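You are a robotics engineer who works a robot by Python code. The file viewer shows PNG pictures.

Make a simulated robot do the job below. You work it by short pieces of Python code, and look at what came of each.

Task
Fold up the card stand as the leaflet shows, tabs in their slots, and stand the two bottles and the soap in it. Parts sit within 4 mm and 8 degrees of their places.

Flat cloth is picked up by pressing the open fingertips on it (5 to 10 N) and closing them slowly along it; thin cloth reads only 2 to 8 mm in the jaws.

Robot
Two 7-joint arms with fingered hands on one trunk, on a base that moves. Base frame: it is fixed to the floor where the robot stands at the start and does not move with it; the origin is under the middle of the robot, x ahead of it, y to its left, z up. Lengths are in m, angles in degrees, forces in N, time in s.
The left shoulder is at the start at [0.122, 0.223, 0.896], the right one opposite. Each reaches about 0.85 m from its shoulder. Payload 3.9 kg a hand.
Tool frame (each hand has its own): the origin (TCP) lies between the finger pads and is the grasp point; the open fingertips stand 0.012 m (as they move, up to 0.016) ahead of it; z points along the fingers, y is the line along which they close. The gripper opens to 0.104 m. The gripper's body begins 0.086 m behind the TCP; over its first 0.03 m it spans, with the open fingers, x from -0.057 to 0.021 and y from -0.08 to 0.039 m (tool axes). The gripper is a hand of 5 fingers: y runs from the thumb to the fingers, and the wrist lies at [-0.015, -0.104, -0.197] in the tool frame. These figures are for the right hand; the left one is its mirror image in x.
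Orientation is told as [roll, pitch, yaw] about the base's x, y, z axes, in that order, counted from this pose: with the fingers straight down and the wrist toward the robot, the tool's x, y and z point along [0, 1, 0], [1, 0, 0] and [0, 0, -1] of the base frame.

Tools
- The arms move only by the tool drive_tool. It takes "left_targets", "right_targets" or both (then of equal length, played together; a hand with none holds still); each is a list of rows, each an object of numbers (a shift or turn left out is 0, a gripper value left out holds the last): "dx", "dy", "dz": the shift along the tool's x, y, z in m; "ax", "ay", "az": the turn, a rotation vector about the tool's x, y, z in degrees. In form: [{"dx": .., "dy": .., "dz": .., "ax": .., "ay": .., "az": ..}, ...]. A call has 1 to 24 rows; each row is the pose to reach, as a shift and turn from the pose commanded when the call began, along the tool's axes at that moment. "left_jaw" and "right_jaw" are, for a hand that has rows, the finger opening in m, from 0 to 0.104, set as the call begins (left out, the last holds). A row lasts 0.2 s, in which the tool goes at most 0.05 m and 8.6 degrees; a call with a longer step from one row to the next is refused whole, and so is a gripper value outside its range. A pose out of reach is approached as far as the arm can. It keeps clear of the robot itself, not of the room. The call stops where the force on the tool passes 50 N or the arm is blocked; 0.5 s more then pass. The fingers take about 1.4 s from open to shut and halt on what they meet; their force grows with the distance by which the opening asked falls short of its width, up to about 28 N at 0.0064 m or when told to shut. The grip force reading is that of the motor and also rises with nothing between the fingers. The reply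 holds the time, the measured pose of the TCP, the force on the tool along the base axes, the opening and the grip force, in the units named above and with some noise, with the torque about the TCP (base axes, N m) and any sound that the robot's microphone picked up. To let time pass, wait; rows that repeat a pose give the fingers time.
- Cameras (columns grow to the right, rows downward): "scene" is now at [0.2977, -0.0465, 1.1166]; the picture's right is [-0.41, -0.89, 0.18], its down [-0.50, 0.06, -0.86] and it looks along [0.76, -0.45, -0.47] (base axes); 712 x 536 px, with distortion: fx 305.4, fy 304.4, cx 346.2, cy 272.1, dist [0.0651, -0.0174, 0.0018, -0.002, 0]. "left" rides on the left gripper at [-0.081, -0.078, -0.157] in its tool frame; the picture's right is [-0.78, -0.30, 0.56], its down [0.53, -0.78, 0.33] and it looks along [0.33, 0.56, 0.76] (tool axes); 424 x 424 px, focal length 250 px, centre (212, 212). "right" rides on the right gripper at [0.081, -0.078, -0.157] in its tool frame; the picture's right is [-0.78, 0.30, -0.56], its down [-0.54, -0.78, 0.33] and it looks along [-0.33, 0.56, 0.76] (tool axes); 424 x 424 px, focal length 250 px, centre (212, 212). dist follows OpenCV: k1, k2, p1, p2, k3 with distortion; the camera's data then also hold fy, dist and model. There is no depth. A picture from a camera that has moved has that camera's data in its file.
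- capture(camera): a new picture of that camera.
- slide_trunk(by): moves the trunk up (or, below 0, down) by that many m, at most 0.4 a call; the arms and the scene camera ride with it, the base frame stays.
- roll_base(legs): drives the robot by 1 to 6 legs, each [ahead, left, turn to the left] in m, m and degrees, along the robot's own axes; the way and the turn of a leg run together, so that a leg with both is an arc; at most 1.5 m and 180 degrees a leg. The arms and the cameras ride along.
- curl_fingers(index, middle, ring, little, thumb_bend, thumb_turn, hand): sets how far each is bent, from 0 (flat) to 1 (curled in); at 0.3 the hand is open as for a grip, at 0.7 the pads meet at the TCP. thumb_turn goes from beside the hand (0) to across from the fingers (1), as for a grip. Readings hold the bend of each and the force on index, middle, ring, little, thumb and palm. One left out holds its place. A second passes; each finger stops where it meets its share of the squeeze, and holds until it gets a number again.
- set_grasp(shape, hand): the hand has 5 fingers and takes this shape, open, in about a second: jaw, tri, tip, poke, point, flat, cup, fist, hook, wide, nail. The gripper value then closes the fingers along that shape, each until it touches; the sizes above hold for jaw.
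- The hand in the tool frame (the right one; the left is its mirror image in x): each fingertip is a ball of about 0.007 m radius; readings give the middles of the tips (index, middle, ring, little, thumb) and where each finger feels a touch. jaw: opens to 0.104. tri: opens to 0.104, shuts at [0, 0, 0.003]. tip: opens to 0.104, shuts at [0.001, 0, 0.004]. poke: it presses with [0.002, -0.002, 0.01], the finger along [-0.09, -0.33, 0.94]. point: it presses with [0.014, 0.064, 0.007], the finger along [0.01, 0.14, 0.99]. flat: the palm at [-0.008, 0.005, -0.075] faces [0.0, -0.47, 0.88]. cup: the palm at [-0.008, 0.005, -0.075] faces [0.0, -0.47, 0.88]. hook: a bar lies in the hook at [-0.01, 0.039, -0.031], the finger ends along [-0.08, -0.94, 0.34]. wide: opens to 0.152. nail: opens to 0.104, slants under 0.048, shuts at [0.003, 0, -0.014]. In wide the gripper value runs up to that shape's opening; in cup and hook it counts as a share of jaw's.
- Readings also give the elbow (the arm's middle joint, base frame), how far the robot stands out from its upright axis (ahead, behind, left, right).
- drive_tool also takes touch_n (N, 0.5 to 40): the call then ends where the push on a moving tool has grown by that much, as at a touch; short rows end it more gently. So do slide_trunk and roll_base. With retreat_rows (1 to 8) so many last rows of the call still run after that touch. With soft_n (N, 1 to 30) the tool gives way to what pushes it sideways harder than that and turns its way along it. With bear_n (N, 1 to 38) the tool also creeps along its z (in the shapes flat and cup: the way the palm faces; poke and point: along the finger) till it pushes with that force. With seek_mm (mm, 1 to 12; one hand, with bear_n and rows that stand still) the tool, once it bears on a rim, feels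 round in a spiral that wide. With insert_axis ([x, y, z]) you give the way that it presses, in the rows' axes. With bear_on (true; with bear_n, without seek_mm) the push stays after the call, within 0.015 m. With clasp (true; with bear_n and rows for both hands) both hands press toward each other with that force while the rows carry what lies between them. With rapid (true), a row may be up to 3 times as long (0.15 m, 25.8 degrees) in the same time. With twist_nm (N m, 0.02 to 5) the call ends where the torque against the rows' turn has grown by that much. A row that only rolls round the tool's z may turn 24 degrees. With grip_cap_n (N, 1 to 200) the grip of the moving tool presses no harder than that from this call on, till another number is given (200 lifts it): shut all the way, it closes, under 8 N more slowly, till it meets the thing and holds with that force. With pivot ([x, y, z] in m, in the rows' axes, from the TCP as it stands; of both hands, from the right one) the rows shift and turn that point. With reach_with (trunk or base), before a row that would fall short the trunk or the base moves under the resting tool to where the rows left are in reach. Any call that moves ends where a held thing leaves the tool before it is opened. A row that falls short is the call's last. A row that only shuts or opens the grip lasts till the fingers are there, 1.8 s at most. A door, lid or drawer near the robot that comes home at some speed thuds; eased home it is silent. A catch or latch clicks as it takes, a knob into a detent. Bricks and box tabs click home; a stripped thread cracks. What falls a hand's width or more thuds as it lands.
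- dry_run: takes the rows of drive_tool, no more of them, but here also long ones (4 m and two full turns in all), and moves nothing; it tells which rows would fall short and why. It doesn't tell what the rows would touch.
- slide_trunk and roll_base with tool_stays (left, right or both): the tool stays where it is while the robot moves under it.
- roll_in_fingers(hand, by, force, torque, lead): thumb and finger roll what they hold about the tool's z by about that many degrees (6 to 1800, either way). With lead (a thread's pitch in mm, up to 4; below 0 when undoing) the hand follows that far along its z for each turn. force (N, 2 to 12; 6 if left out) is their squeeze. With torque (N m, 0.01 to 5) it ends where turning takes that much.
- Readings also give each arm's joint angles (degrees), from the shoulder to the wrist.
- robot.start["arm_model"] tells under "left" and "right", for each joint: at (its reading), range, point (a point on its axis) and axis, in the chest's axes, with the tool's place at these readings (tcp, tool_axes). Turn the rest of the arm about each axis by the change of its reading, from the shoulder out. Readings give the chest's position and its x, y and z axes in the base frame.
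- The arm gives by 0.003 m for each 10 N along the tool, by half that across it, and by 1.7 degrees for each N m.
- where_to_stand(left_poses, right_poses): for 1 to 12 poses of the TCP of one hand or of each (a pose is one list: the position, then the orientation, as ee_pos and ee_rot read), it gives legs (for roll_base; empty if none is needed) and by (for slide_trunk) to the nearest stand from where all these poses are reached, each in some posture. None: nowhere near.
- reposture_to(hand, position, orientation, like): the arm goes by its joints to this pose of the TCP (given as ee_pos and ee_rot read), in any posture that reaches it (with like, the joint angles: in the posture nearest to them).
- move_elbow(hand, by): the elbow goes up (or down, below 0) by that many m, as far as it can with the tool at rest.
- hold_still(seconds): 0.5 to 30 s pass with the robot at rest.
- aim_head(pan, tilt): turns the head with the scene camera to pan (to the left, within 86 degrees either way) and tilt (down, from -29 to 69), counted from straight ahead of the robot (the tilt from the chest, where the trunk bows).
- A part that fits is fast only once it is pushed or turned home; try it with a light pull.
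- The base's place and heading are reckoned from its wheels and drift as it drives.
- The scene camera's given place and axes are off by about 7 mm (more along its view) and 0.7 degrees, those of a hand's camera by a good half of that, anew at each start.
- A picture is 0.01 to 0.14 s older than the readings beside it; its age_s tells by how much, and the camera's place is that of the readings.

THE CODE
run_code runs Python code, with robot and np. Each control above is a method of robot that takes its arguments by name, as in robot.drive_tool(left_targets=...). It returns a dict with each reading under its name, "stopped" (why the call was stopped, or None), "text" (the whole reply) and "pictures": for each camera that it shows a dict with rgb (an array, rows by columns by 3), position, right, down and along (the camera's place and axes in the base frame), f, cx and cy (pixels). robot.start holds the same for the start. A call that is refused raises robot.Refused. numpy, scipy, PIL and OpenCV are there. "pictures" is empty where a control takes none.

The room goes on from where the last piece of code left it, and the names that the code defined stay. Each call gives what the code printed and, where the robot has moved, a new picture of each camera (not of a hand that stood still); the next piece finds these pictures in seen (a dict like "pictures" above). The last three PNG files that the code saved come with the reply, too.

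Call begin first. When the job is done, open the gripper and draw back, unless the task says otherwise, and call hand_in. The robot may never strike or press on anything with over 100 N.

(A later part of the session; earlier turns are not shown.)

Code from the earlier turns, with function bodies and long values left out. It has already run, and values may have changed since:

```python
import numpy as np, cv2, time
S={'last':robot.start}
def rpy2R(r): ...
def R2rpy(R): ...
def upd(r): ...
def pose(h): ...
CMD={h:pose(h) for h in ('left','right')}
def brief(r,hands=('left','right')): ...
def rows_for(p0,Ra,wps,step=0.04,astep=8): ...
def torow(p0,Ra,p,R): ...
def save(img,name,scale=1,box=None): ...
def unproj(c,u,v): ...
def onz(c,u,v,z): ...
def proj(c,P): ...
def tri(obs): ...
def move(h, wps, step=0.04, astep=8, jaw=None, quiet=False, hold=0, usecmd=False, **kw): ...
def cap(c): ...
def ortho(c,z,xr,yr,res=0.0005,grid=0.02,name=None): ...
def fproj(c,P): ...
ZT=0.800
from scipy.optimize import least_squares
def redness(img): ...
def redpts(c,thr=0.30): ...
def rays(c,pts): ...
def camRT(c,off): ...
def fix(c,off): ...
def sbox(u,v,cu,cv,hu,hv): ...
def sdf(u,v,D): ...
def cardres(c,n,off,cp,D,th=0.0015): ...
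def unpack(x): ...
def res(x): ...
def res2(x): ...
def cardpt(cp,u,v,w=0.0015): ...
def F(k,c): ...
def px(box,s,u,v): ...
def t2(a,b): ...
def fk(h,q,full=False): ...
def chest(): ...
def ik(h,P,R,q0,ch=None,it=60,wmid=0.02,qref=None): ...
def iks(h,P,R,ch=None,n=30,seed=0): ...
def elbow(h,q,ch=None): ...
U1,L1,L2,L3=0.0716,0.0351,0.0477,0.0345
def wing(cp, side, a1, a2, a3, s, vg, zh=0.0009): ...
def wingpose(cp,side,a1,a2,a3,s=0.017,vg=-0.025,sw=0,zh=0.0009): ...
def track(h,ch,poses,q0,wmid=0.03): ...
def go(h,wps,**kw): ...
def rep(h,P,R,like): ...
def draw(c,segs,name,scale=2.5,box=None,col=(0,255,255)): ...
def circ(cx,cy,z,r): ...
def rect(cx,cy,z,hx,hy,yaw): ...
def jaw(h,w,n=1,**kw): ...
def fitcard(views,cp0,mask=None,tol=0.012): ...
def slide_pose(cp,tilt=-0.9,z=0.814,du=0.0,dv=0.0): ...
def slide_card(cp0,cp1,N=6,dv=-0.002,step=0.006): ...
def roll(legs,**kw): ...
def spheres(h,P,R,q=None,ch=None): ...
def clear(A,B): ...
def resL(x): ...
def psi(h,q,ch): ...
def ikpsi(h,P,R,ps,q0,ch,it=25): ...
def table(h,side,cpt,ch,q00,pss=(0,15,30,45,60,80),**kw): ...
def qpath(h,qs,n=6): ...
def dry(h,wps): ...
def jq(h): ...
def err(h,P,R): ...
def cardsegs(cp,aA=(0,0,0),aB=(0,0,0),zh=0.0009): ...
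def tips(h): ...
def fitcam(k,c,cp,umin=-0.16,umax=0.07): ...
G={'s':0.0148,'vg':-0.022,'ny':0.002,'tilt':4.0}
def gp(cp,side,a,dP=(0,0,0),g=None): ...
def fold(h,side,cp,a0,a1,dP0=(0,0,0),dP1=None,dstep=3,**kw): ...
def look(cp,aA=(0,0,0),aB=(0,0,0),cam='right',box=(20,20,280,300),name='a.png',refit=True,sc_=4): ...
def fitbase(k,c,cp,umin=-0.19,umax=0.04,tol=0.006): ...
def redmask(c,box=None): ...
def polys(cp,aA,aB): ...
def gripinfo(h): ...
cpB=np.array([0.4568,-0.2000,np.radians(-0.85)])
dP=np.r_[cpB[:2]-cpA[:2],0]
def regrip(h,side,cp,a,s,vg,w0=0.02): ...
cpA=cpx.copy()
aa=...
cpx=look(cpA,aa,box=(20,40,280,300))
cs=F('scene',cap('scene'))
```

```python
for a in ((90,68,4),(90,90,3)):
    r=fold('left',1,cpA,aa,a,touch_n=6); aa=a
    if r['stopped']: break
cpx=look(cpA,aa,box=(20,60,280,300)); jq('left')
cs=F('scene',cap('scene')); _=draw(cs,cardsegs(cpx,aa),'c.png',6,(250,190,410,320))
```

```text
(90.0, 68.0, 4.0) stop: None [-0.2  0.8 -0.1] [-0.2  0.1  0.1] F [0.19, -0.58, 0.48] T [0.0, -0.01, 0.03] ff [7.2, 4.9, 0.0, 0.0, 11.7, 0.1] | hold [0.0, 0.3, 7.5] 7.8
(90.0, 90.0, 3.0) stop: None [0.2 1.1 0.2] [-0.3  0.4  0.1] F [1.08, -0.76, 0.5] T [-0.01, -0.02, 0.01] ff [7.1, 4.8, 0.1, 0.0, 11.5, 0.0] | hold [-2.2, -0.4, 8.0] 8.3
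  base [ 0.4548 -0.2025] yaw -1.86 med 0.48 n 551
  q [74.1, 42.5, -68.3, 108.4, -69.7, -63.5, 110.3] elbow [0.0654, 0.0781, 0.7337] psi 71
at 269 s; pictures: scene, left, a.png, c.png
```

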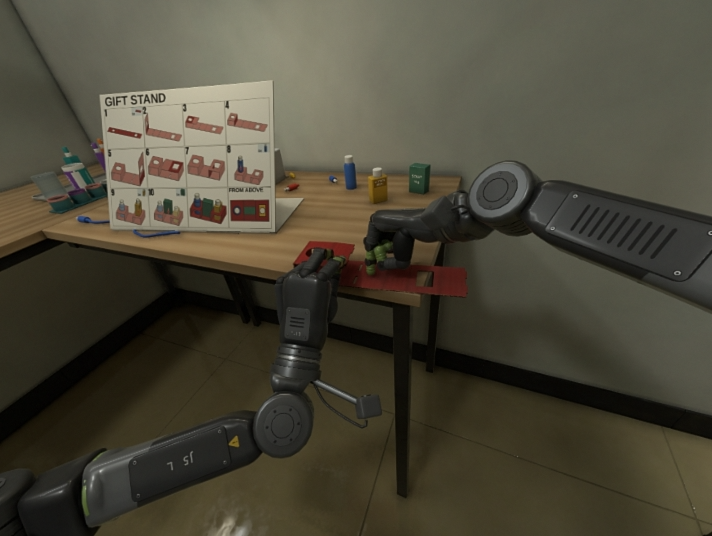

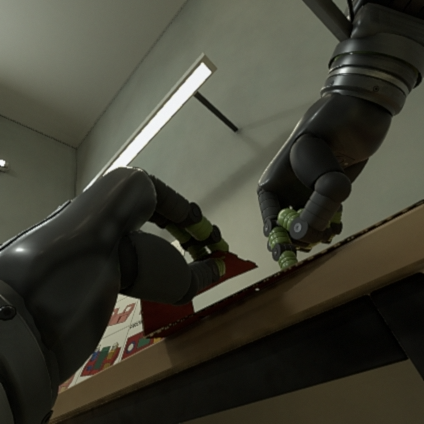

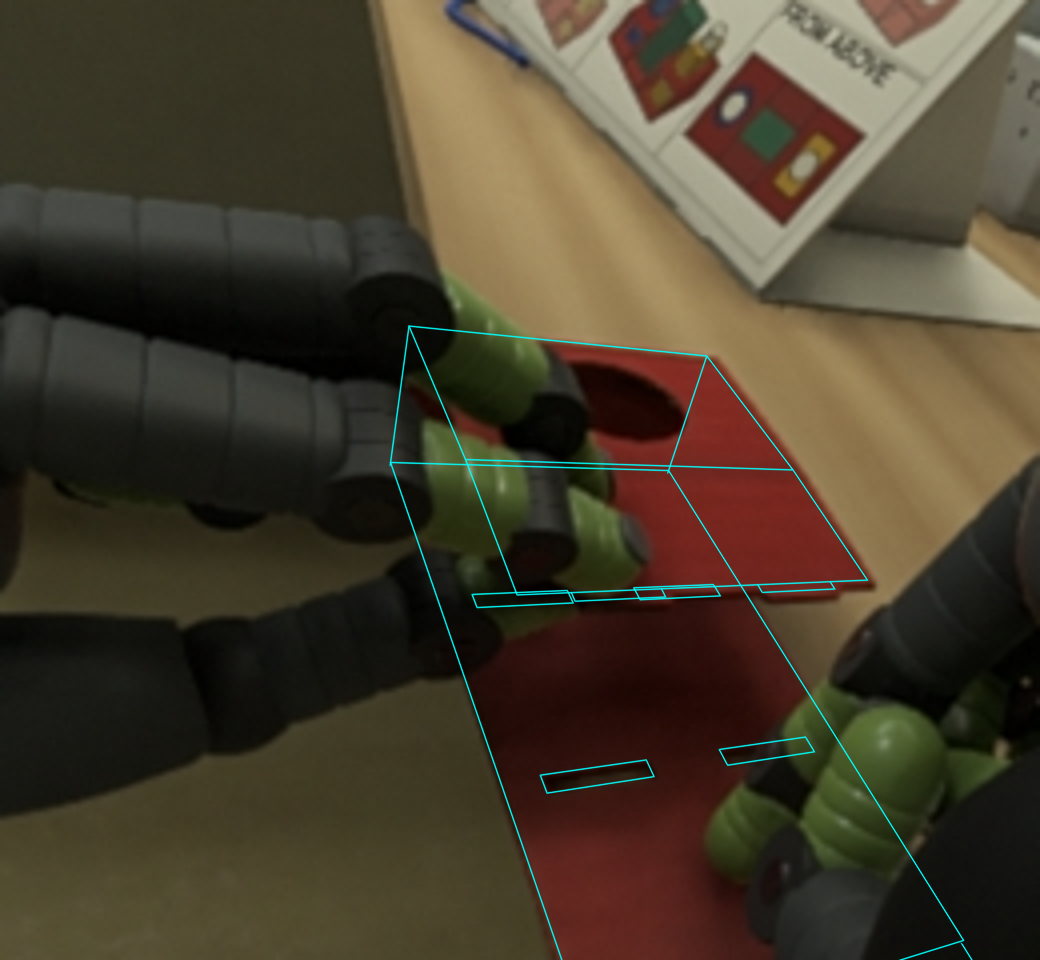

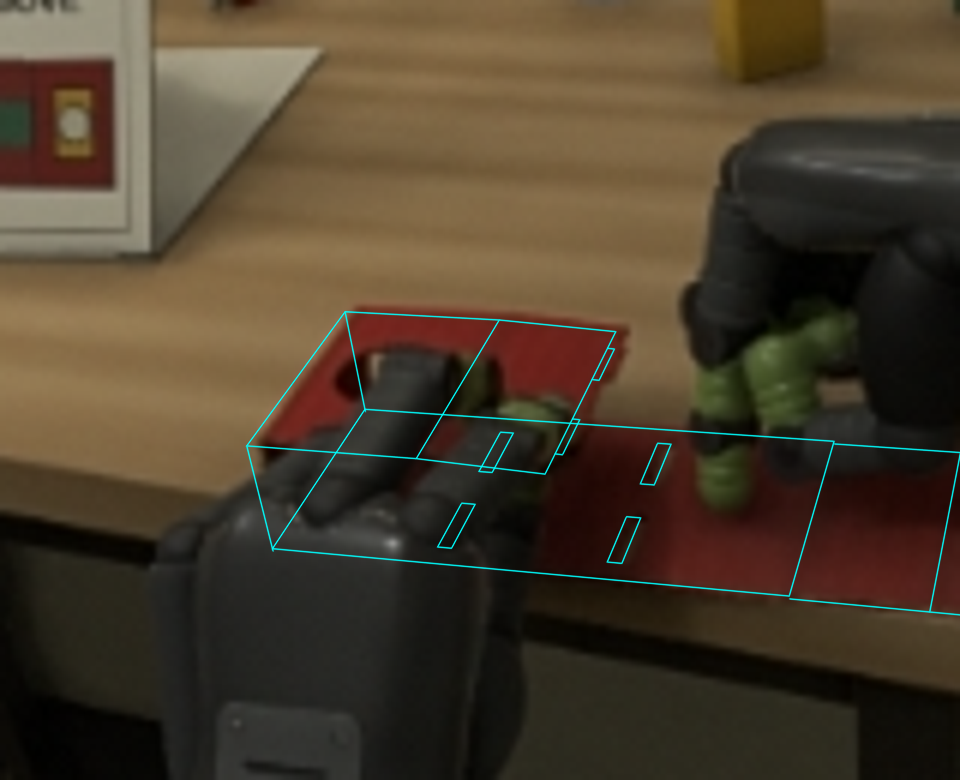

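```python
for a in ((75,106,1),(60,123,-2)):
    r=fold('left',1,cpA,aa,a,touch_n=4,dstep=2); aa=a
    if r['stopped']: break
cpx=look(cpA,aa,box=(20,60,280,300),sc_=3); jq('left')
cs=F('scene',cap('scene')); _=draw(cs,cardsegs(cpx,aa),'c.png',6,(250,190,410,320))
```

```text
(75.0, 106.0, 1.0) stop: None [ 0.4 -0.4 -0.3] [-0.4  0.1  0.2] F [0.64, -0.98, 0.5] T [0.01, -0.02, 0.02] ff [7.2, 5.0, 0.0, 0.1, 11.8, 0.1] | hold [-1.1, -0.8, 8.3] 8.4
(60.0, 123.0, -2.0) stop: None [ 0.3 -1.   0.5] [-0.5  0.2 -0. ] F [0.28, -1.24, 0.66] T [0.03, -0.03, -0.01] ff [7.0, 5.4, 0.0, 0.1, 11.8, 0.0] | hold [-2.9, -1.3, 8.1] 8.4
  base [ 0.4551 -0.2026] yaw -2.07 med 0.34 n 541
  q [72.6, 43.9, -67.2, 107.9, -70.8, -63.8, 114.3] elbow [0.0553, 0.0836, 0.7312] psi 72
at 273 s; pictures: scene, left, a.png, c.png
```

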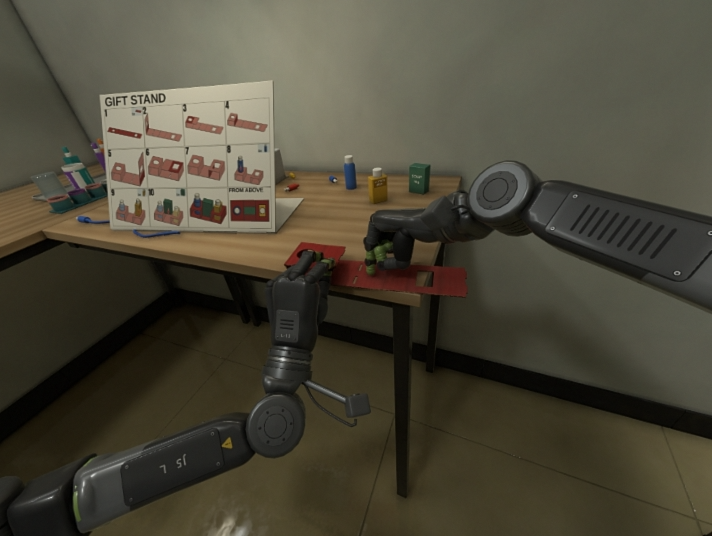

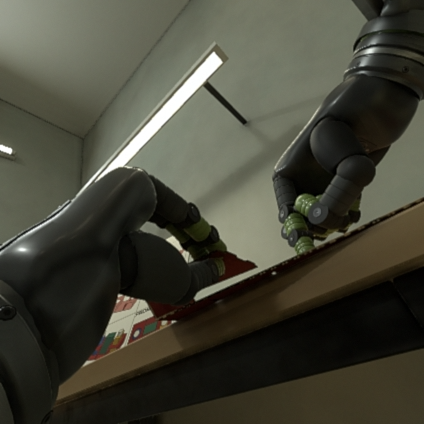

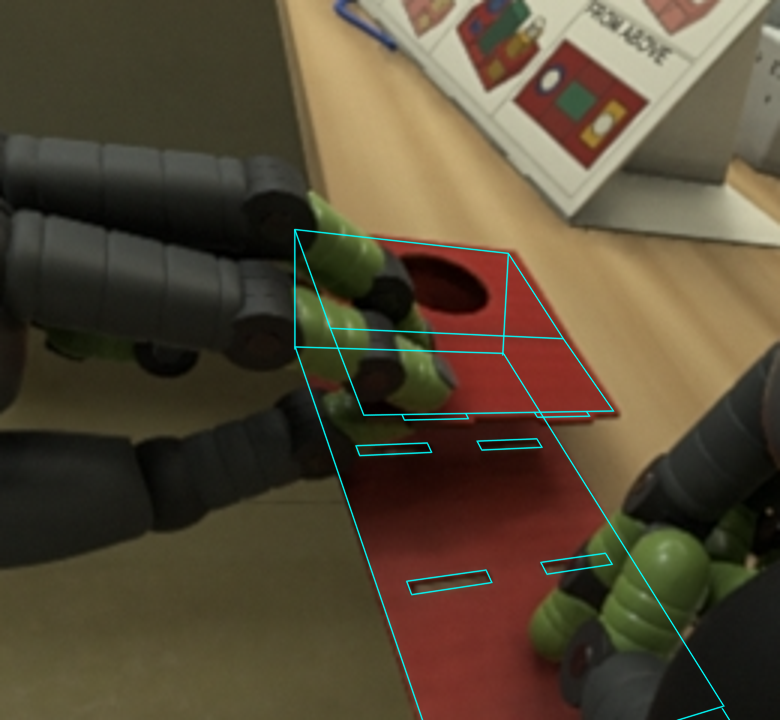

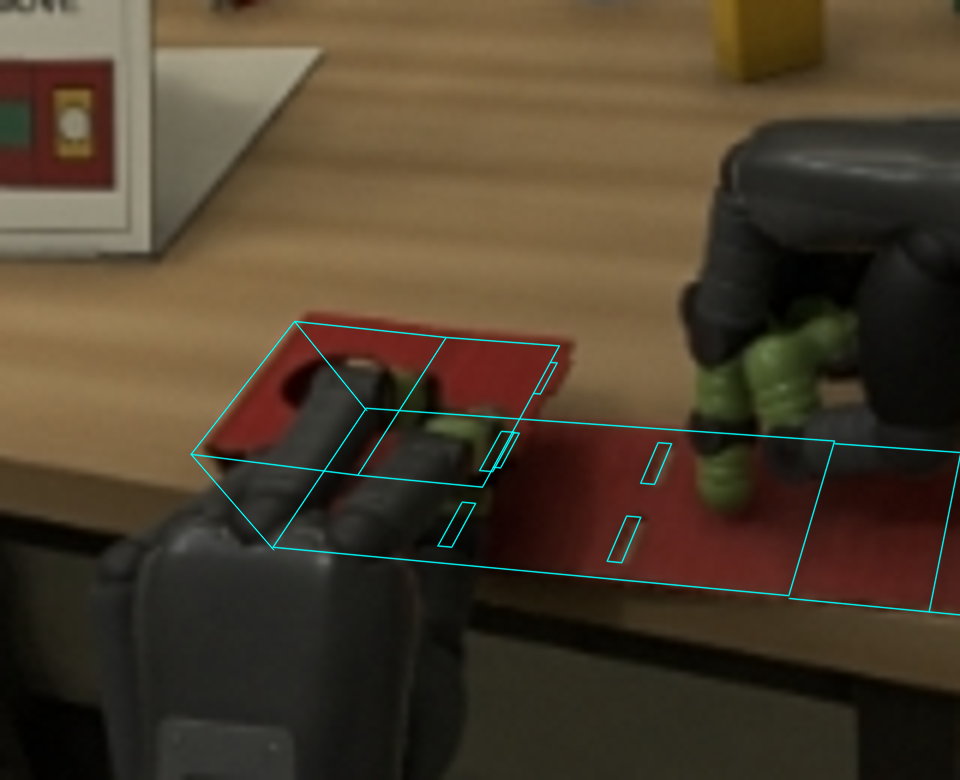

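```python
for a in ((55,127,-5),(72,98,2),(85,72,30),(85,68,60),(85,66,90)):
    r=fold('left',1,cpA,aa,a,touch_n=4,dstep=3); aa=a
    if r['stopped']: break
cpx=look(cpA,aa,box=(20,40,280,300),sc_=4); jq('left'); gripinfo('left')
cs=F('scene',cap('scene')); _=draw(cs,cardsegs(cpx,aa),'c.png',6,(250,190,410,320))
```

```text
(55.0, 127.0, -5.0) stop: None [1.3 0.2 0.2] [-0.1 -0.   0.2] F [1.09, -0.47, 0.74] T [0.01, -0.01, 0.04] ff [6.6, 5.6, 0.0, 0.0, 11.6, 0.0] | hold [-2.4, -1.0, 8.9] 8.3
(72.0, 98.0, 2.0) stop: None [-0.7  1.6  0.6] [-0.4 -0.1  0. ] F [0.68, -0.25, 0.34] T [0.03, -0.03, 0.04] ff [6.7, 4.9, 0.0, 0.1, 11.6, 0.0] | hold [-1.9, -2.1, 8.7] 8.5
(85.0, 72.0, 30.0) stop: None [ 1.   1.1 -0.3] [-0.3 -0.   0.1] F [0.65, -0.29, -0.22] T [-0.05, 0.05, -0.01] ff [7.9, 3.3, 0.0, 0.1, 12.3, 0.0] | hold [-2.2, -1.4, 7.5] 8.2
(85.0, 68.0, 60.0) stop: None [-0.   2.  -0.2] [-0.3 -0.1  0.1] F [0.05, 0.13, -0.08] T [-0.08, -0.01, 0.02] ff [8.1, 3.4, 0.1, 0.1, 12.1, 0.0] | hold [-0.2, 0.5, 8.9] 8.5
(85.0, 66.0, 90.0) stop: None [0.6 0.5 0.7] [-0.2  0.2  0.3] F [0.97, 0.08, -0.03] T [-0.08, 0.03, 0.02] ff [7.8, 3.5, 0.1, 0.0, 12.0, 0.0] | hold [-2.3, -2.1, 7.5] 8.2
  base [ 0.4562 -0.1997] yaw -0.34 med 0.24 n 448
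  q [90.4, 60.4, -78.3, 111.5, -71.1, -27.9, 82.8] elbow [0.0329, 0.1458, 0.8239] psi 86
tips [[-0.0078, 0.0032, 0.0044], [0.0096, 0.0045, 0.0032], [0.0004, -0.0082, 0.0018]] tilt 4.3 ny 0.0022
at 286 s; pictures: scene, left, a.png, c.png
```

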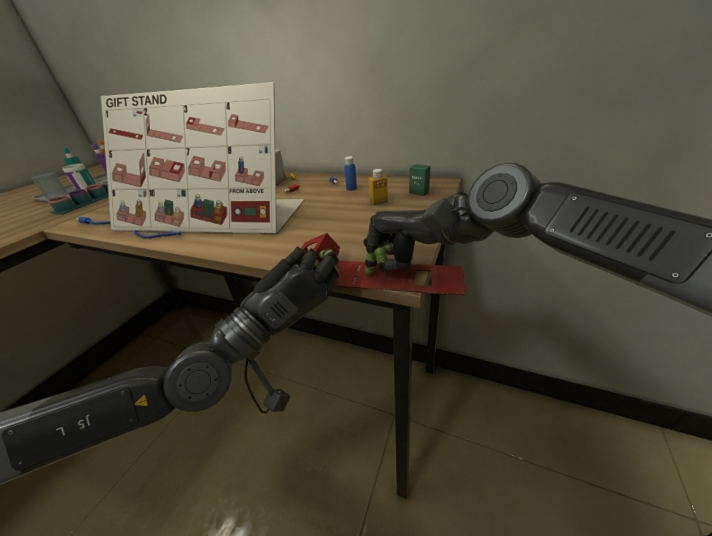

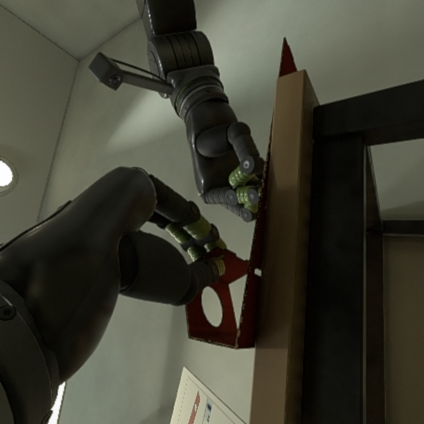

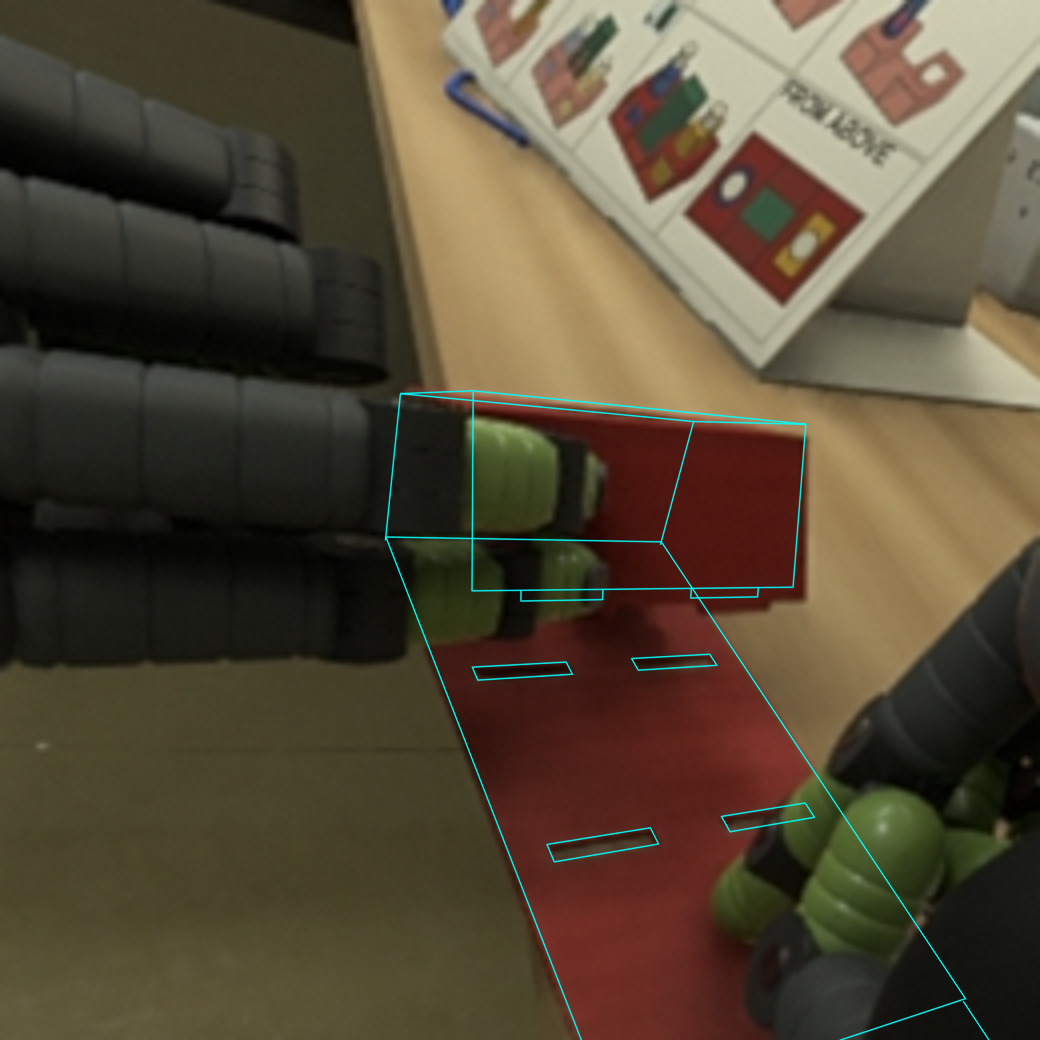

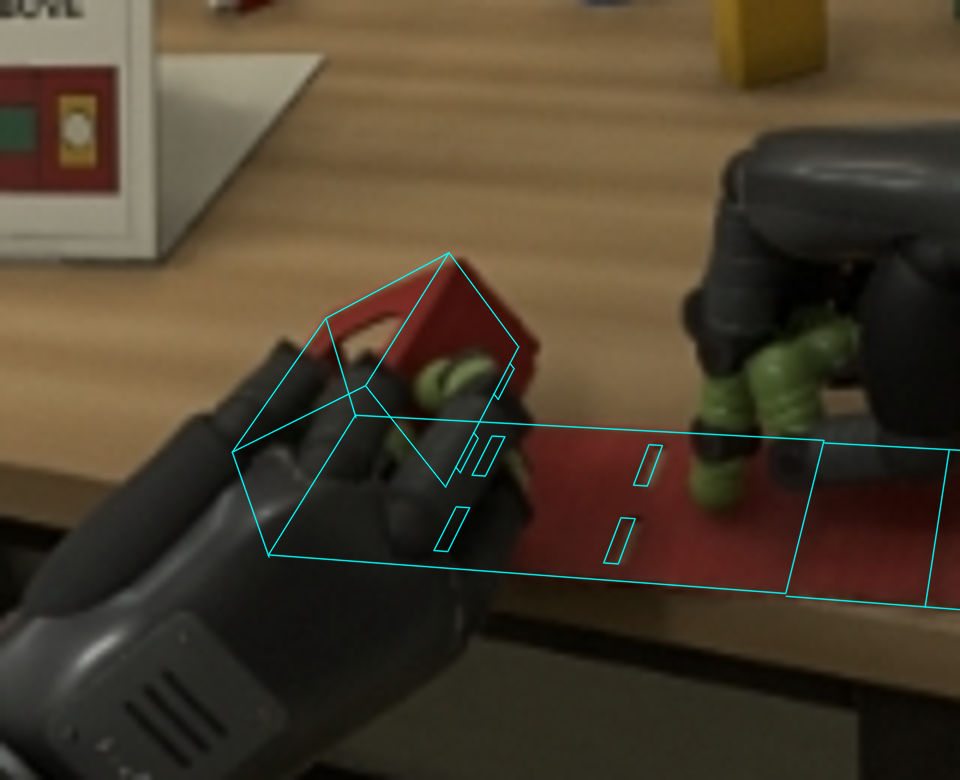

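```python
dP=np.array([0,0.0035,0.0])
r=fold('left',1,cpA,aa,(85,64,107),dP1=dP,touch_n=4); aa=(85,64,107)
if not r['stopped']:
    r=fold('left',1,cpA,aa,(85,63,124),dP0=dP,touch_n=4,dstep=2); aa=(85,63,124)
cpx=look(cpx,aa,box=(20,40,280,300),sc_=4); jq('left'); gripinfo('left'); print(r.get('left_touch'))
cs=F('scene',cap('scene')); _=draw(cs,cardsegs(cpx,aa),'c.png',6,(250,190,410,320))
cl=F('left',cap('left')); _=draw(cl,cardsegs(cpx,aa),'b.png',5,(130,180,300,390))
```

```text
(85.0, 64.0, 107.0) stop: None [0.4 0.6 0.4] [-0.5  0.   0.1] F [0.23, -0.01, 0.08] T [-0.03, 0.0, -0.01] ff [7.8, 3.8, 0.1, 0.0, 12.1, 0.1] | hold [1.6, 1.8, 6.8] 7.1
(85.0, 63.0, 124.0) stop: None [ 0.5 -0.1 -0.2] [-0.5  0.  -0.2] F [-0.48, -0.2, -0.05] T [-0.02, 0.01, 0.04] ff [7.1, 3.8, 0.0, 0.0, 10.9, 0.0] | hold [0.7, 0.2, 8.9] 8.4
  base [ 0.4565 -0.2009] yaw -0.44 med 0.24 n 515
  q [112.8, 65.1, -96.1, 112.3, -50.1, -10.9, 49.2] elbow [0.0196, 0.1573, 0.8899] psi 94
tips [[-0.0078, 0.0032, 0.0044], [0.009, 0.0045, 0.0039], [0.0004, -0.0067, 0.0018]] tilt 4.4 ny 0.0014
[[-0.0078, 0.0001, 0.003], [0.0085, 0.0004, 0.0035], None, None, [0.0014, -0.0018, 0.0034]]
at 291 s; pictures: scene, left, a.png, c.png, b.png
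```

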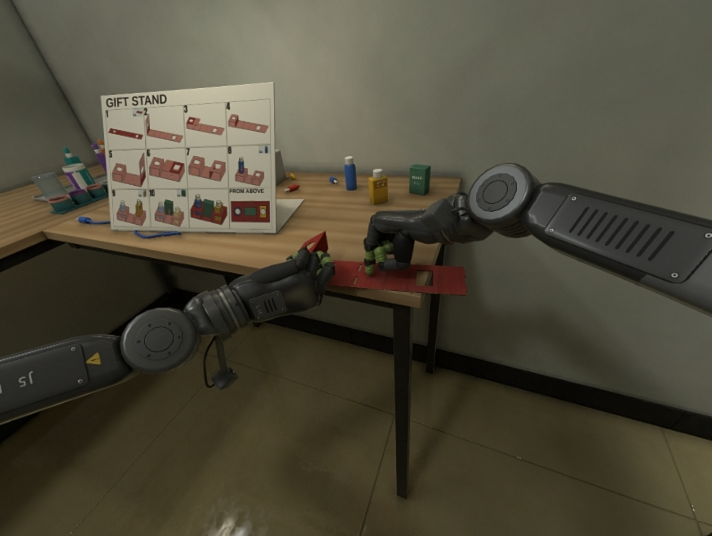

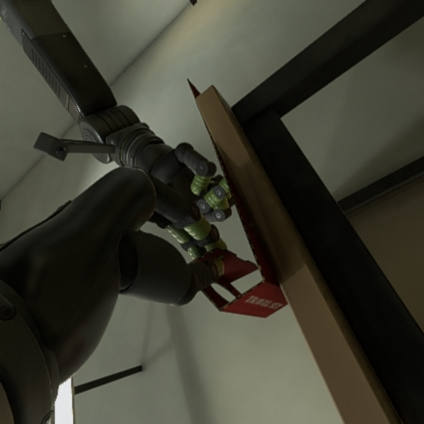

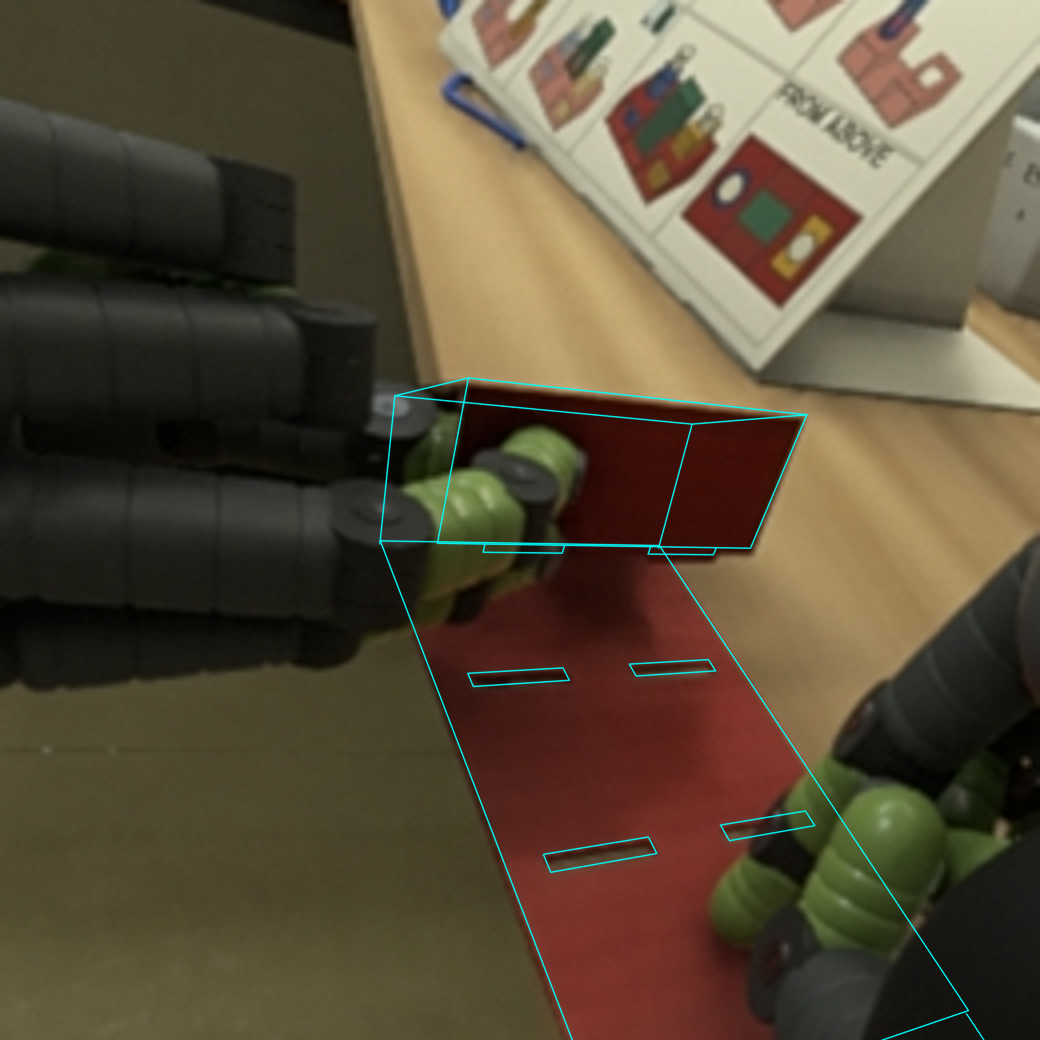

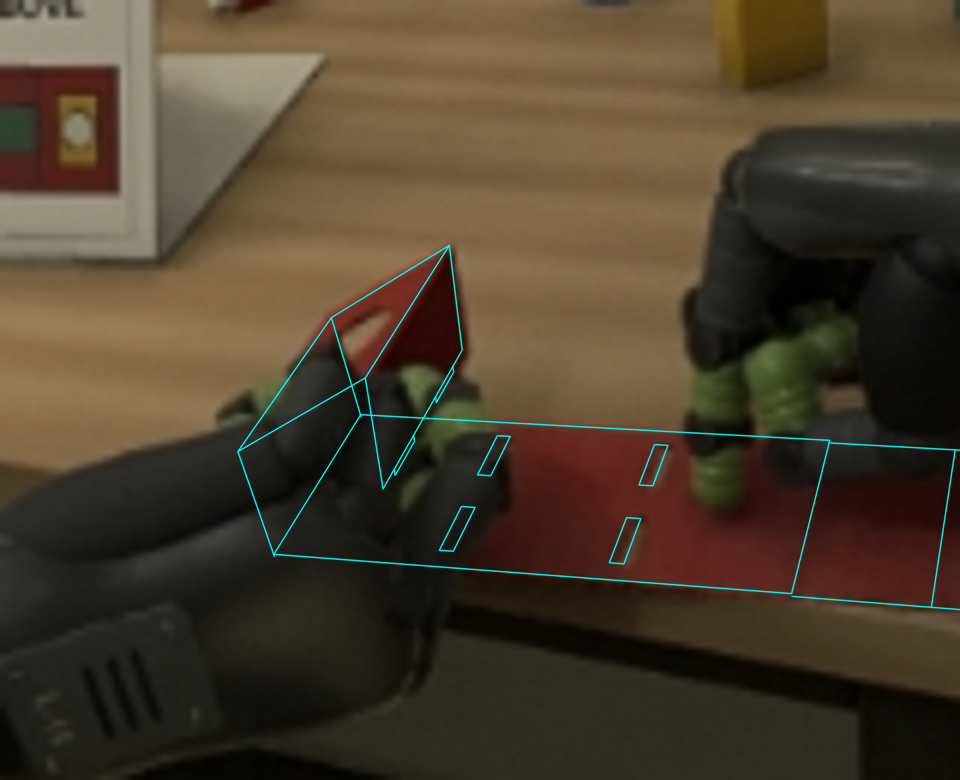

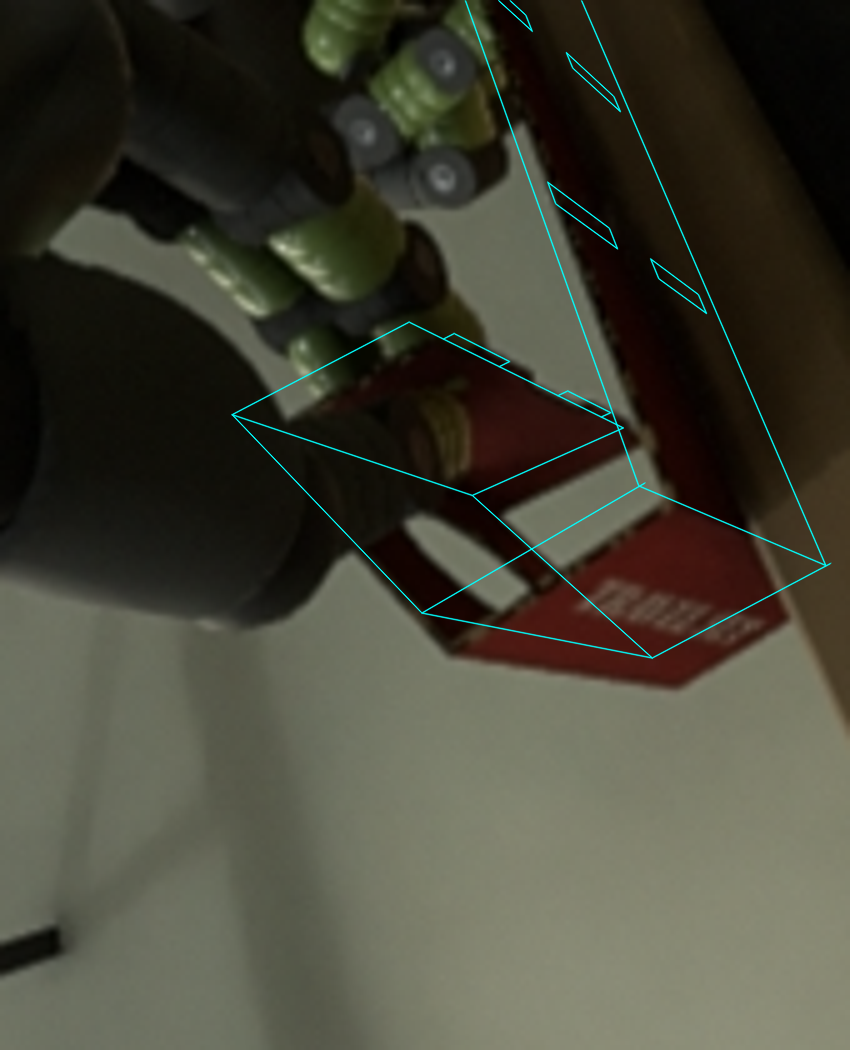

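```python
cpA=np.array([0.4565,-0.2007,np.radians(-1.2)])
w=[gp(cpA,1,(86,70,114)),gp(cpA,1,(90,90,90),(0,0,0.013)),gp(cpA,1,(90,90,90),(0,0,0.009))]
r=move('left',w,usecmd=True,step=0.0012,astep=1,hold=2,touch_n=4); print(err('left',*w[-1]))
def chain_for(du,dz,tot=270):
    f=lambda a: [L1*np.cos(np.radians(a[0]))+L2*np.cos(np.radians(a[0]+a[1]))+L2-du, L1*np.sin(np.radians(a[0]))+L2*np.sin(np.radians(a[0]+a[1]))-L1-dz]
    a=least_squares(lambda a: np.array(f(a))*1000,[90,85]).x; return (a[0],a[1],tot-a[0]-a[1])
aa=chain_for(0,0.009); print(aa)
cpx=look(cpx,aa,box=(90,110,250,270),sc_=6); jq('left')
cs=F('scene',cap('scene')); _=draw(cs,cardsegs(cpx,aa),'c.png',8,(280,215,400,305))
```

```text
t 295.5 stopped: None
  left [0.4313, -0.177, 0.8242] [90.2, -4.6, -91.4] F [-0.4, -0.1, 0.2] w 0.0003 ff [6.8, 4.6, 0.0, 0.0, 11.3, 0.1]
(array([0.3, 1.1, 0.7]), array([-0.6, -0.2, -0.2]))
(np.float64(91.40196144125848), np.float64(77.70947016790318), np.float64(100.88856839083833))
  base [ 0.4553 -0.2022] yaw -0.59 med 0.31 n 547
  q [111.5, 63.0, -98.4, 113.6, -47.8, -17.6, 46.6] elbow [0.0298, 0.1519, 0.8811] psi 95
at 296 s; pictures: scene, left, a.png, c.png
```

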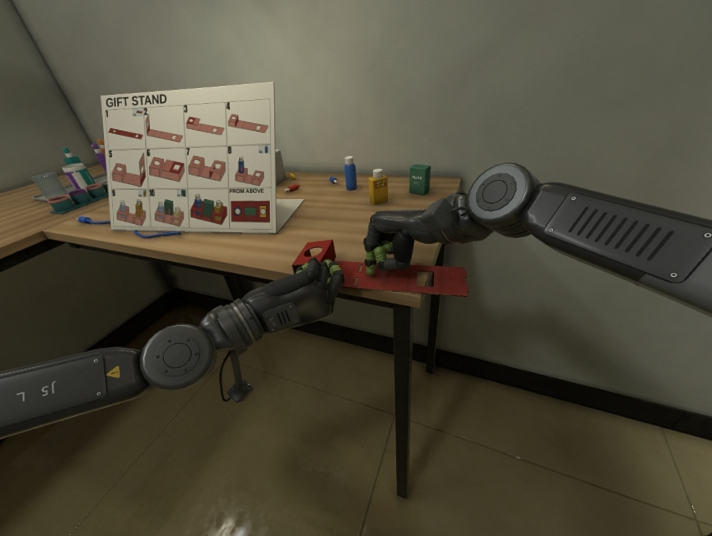

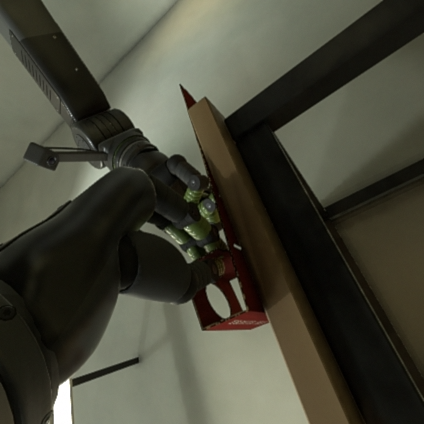

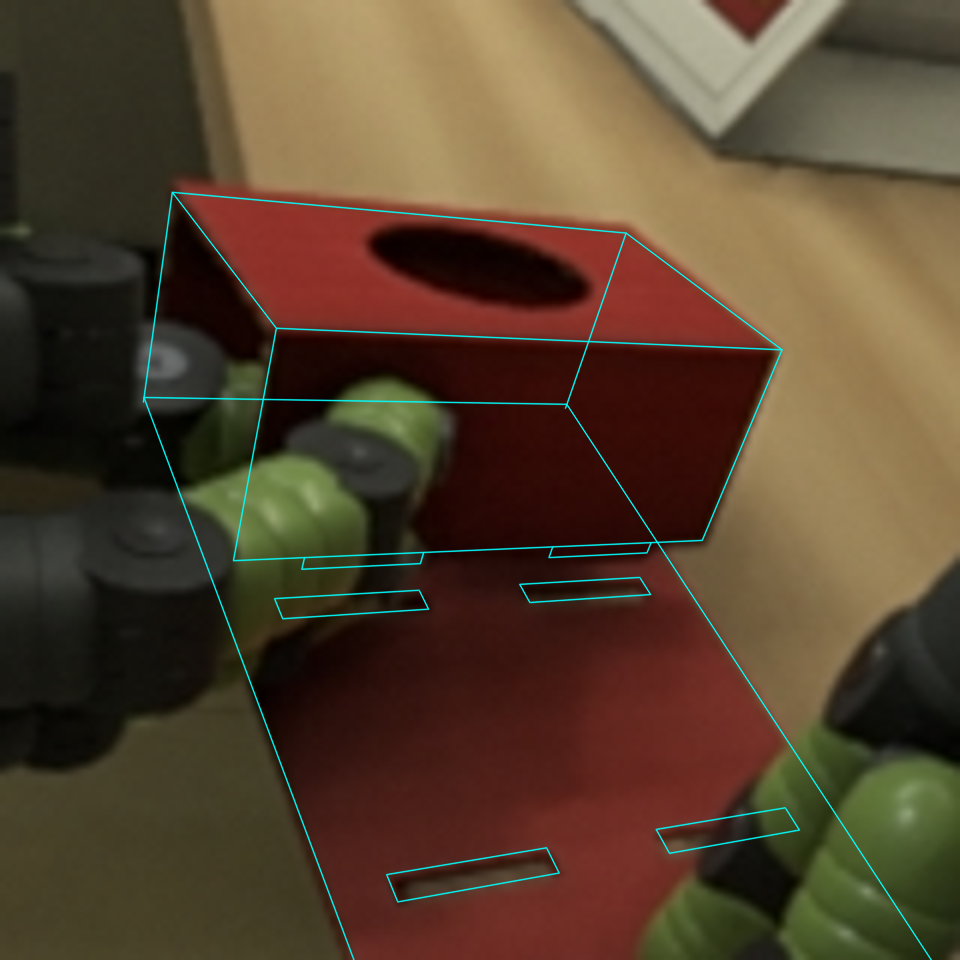

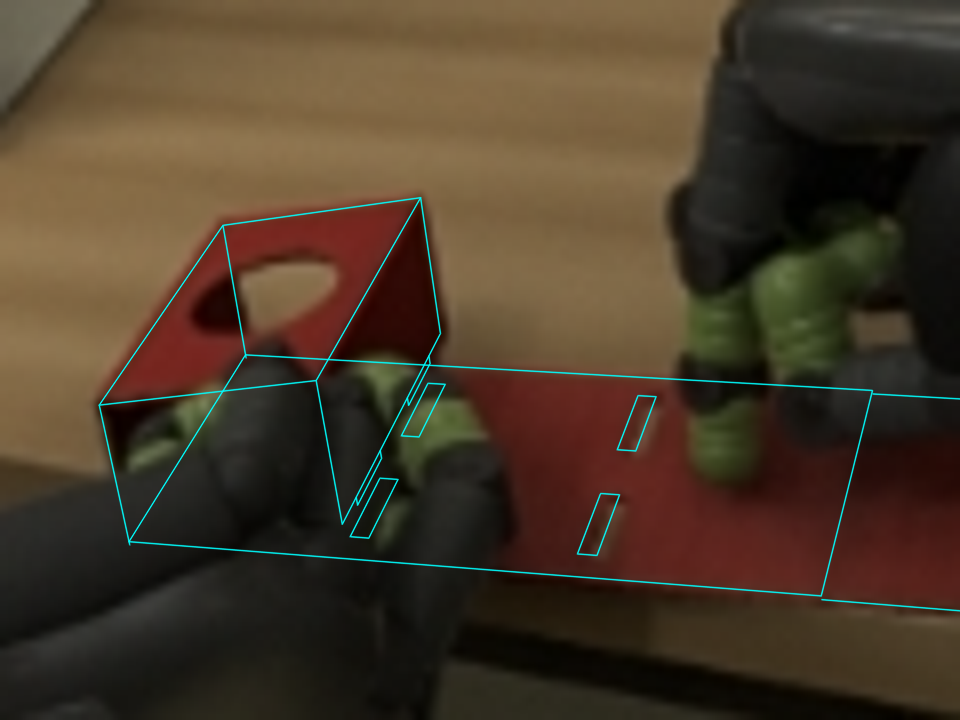

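```python
def snd(r):
    for l in r['text'].split('\n'):
        if l.split(':')[0] not in r.keys() or 'sound' in l: print('   |',l)
    for k in r:
        if 'sound' in k or 'heard' in k: print('   |',k,r[k])
P,R=CMD['left']
r=move('left',[(P+[0,-0.0007,-0.001],R)],usecmd=True,step=0.001,hold=1,touch_n=4)
r=upd(robot.drive_tool(left_targets=[{}]*5,left_jaw=0.008)); brief(r); snd(r)
cpx=look(cpx,(90,90,90),box=(90,110,250,270),sc_=6)
cs=F('scene',cap('scene')); _=draw(cs,cardsegs(cpx,(90,90,90)),'c.png',8,(280,215,400,305))
```

```text
t 296.7 stopped: None
  left [0.4304, -0.179, 0.8241] [90.2, -4.6, -91.4] F [-0.3, -0.1, -0.1] w 0.0003 ff [6.8, 4.5, 0.0, 0.0, 11.5, 0.0]
t 299.8 stopped: None
  left [0.4313, -0.1796, 0.8237] [90.2, -4.5, -91.4] F [-0.6, -0.4, 0.4] w 0.0063 ff [0.1, 0.1, 0.1, 0.0, 0.1, 0.0]
  right [0.4606, -0.2444, 0.8097] [20.4, -20.0, 49.7] F [-2.0, -1.1, 9.4] w 0.0 ff [9.2, 0.0, 0.1, 0.0, 0.0, 0.0]
  base [ 0.4567 -0.2018] yaw -0.78 med 0.28 n 468
at 301 s; pictures: scene, left, a.png, c.png
```

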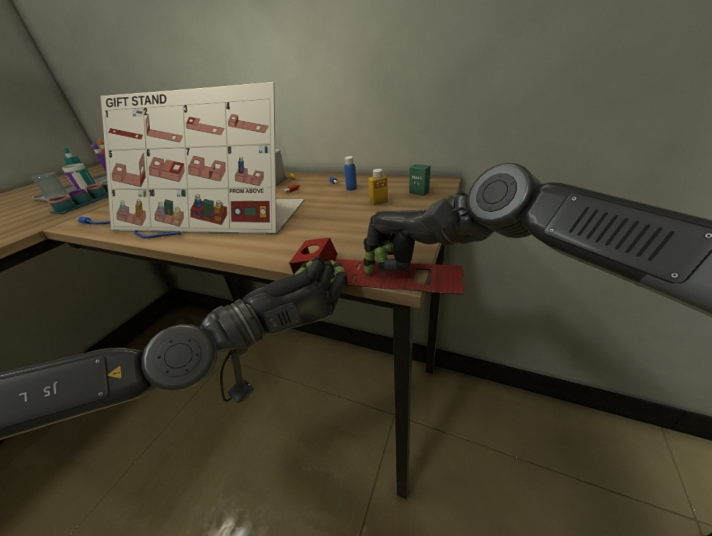

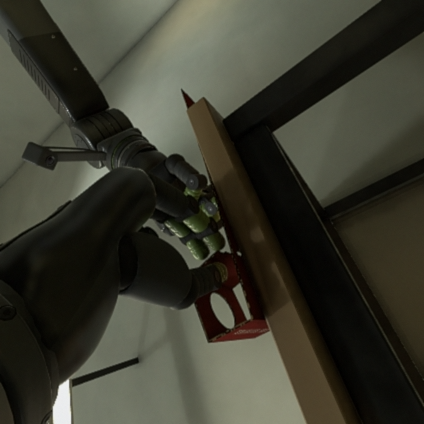

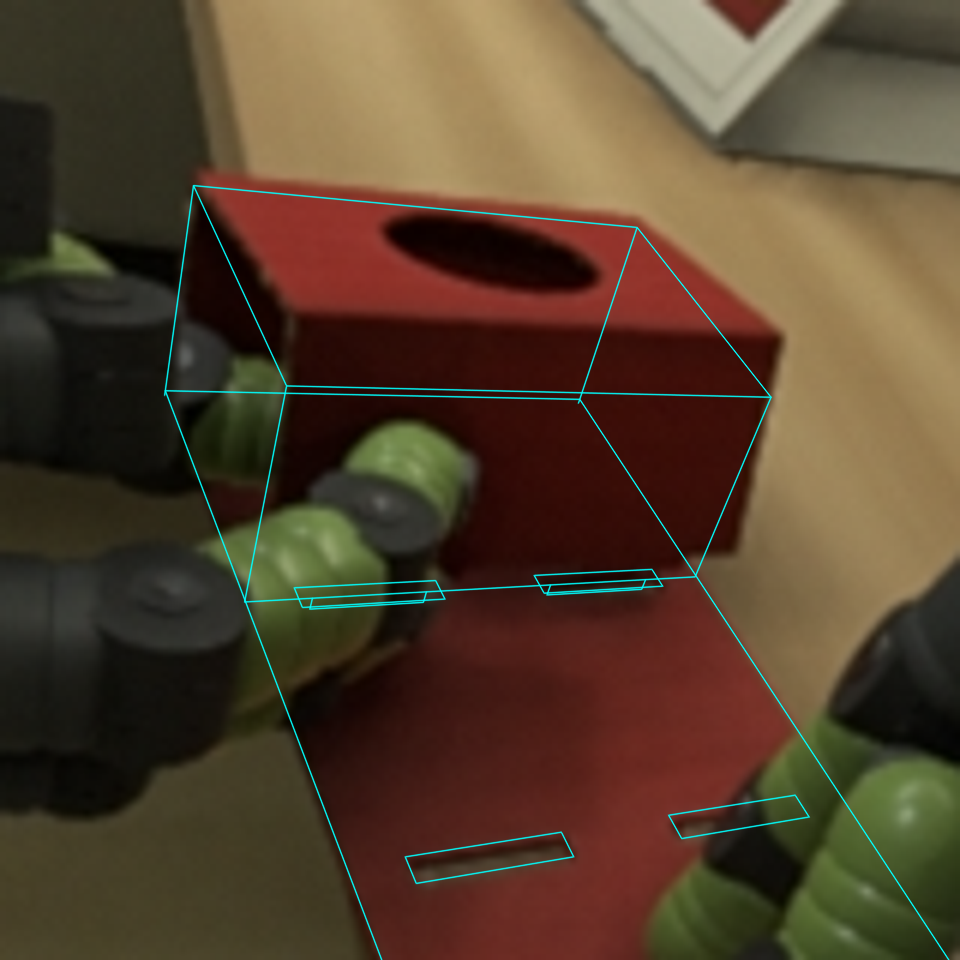

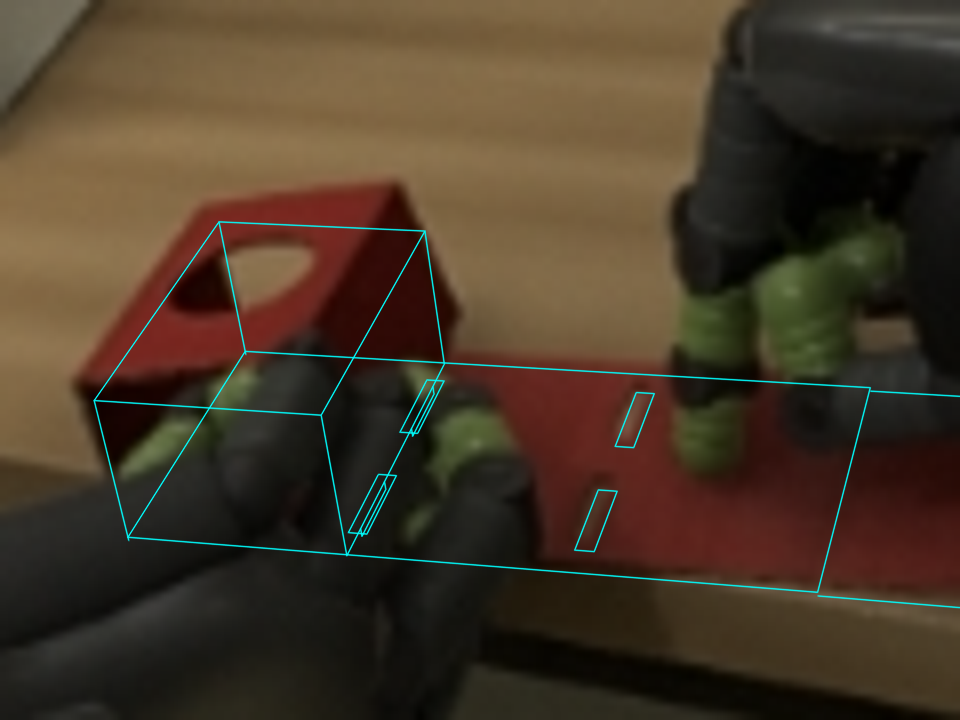

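```python
def corner(cp,side,a,k,v,out=0.0009):
    ev=np.array([np.cos(cp[2]),np.sin(cp[2]),0]);eu=np.array([-np.sin(cp[2]),np.cos(cp[2]),0])*side;ez=np.array([0,0,1.])
    dd=lambda t: eu*np.cos(np.radians(t))+ez*np.sin(np.radians(t))
    p=np.array([cp[0],cp[1],ZT+0.0009])+eu*U1+ev*v*0.0353; t=0
    for L,ai in list(zip((L1,L2,L3),a))[:k]: t+=ai; p=p+dd(t)*L
    tn=t+(a[k]/2 if k<3 else 0)
    return p-dd(tn+90)*out*(1.2 if k<3 else 1)
def fitchain(cp,side,obs,a0=(90,85,90)):
    # obs: list of (cam,box,scale,[(k,v,px,py)...]); each camera after the first may have a small image shift
    def f(x):
        o=[]
        for j,(c,box,s,L) in enumerate(obs):
            for k,v,u_,v_ in L:
                o+=list(fproj(c,corner(cp,side,x[:3],k,v))[0]-np.array(px(box,s,u_,v_))+(x[1+2*j:3+2*j] if j else 0))
        return np.r_[o,x[3:]*0.7]
    r=least_squares(f,np.r_[a0,np.zeros(2*len(obs)-2)]); a=r.x[:3]
    tip=corner(cp,side,a,3,0,0); eu=np.array([-np.sin(cp[2]),np.cos(cp[2]),0])*side
    print('angles',np.round(a,1),'sum %.1f'%a.sum(),'rms px %.2f'%np.sqrt(np.mean(r.fun**2)),'edge u %.4f z %.4f'%((tip[:2]-cp[:2])@eu[:2],tip[2]-ZT),r.x[3:]); return tuple(a)
ar=fitchain(cpx,1,[(S['c'],(90,110),6,[(1,1,638,217),(2,1,784,335),(3,1,735,552),(1,-1,198,171),(2,-1,297,315)]),(cs,(280,215),8,[(1,1,205,205),(2,1,397,182),(3,1,462,312),(1,-1,75,381)])])
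print(pose('left')[0], gp(cpx,1,ar)[0])
```

```text
angles [87.9 81.7 87.5] sum 257.1 rms px 0.64 edge u 0.0183 z 0.0109 [-0.8968 -1.5674]
[ 0.4313 -0.1796  0.8237] [ 0.4309 -0.182   0.824 ]
at 301 s; pictures: none, as the robot has not moved
```

```python
r=upd(robot.drive_tool(left_targets=[{}]*3,left_jaw=0.02))
cpA=cpx.copy()
aa=regrip('left',1,cpA,(ar[0],ar[1],ar[2]-1),0.0145,-0.025,w0=0.012)
w=[gp(cpA,1,(90,90,90),(0,0,0.008)),gp(cpA,1,(90,90,90),(0,0,0.005))]
r=move('left',w,usecmd=True,step=0.001,astep=1,hold=2,touch_n=4); print(err('left',*w[-1])); snd(r)
aa=chain_for(0,0.005)
cpx=look(cpx,aa,box=(90,110,250,270),sc_=6)
cs=F('scene',cap('scene')); _=draw(cs,cardsegs(cpx,aa),'c.png',8,(280,215,400,305))
def enh(c,box,s,name,g=0.55):
    im=c['rgb'][box[1]:box[3],box[0]:box[2]].astype(float)/255; im=(np.clip(im*1.3,0,1)**g*255).astype(np.uint8); save(im,name,s)
enh(S['c'],(130,170,230,230),10,'b.png')
```

```text
approach None [-0.5  1.1 -1.8] [0.2 0.4 0.3]
t 307.6 stopped: None
  left [0.432, -0.1787, 0.8286] [89.6, -14.7, -90.4] F [1.0, 1.1, 0.1] w 0.0002 ff [6.1, 5.9, 0.1, 0.0, 12.1, 0.0]
  right [0.4622, -0.2455, 0.8093] [20.3, -20.0, 49.6] F [-0.2, 0.0, 8.9] w 0.0 ff [8.4, 0.1, 0.1, 0.1, 0.1, 0.1]
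tips [[-0.0081, 0.0064, 0.003], [0.008, 0.0043, 0.0032], [-0.0004, -0.0068, 0.0024]] tilt -7.4 ny 0.0007
t 311.5 stopped: None
  left [0.4314, -0.1778, 0.8251] [89.7, -3.8, -90.6] F [0.6, 0.0, -0.1] w 0.0002 ff [6.0, 5.9, 0.0, 0.0, 12.1, 0.1]
(array([-0.6,  1.5, -1.4]), array([0.2, 0.3, 0.2]))
  base [ 0.4565 -0.201 ] yaw 0.57 med 0.41 n 546
at 312 s; pictures: scene, left, a.png, c.png, b.png
```

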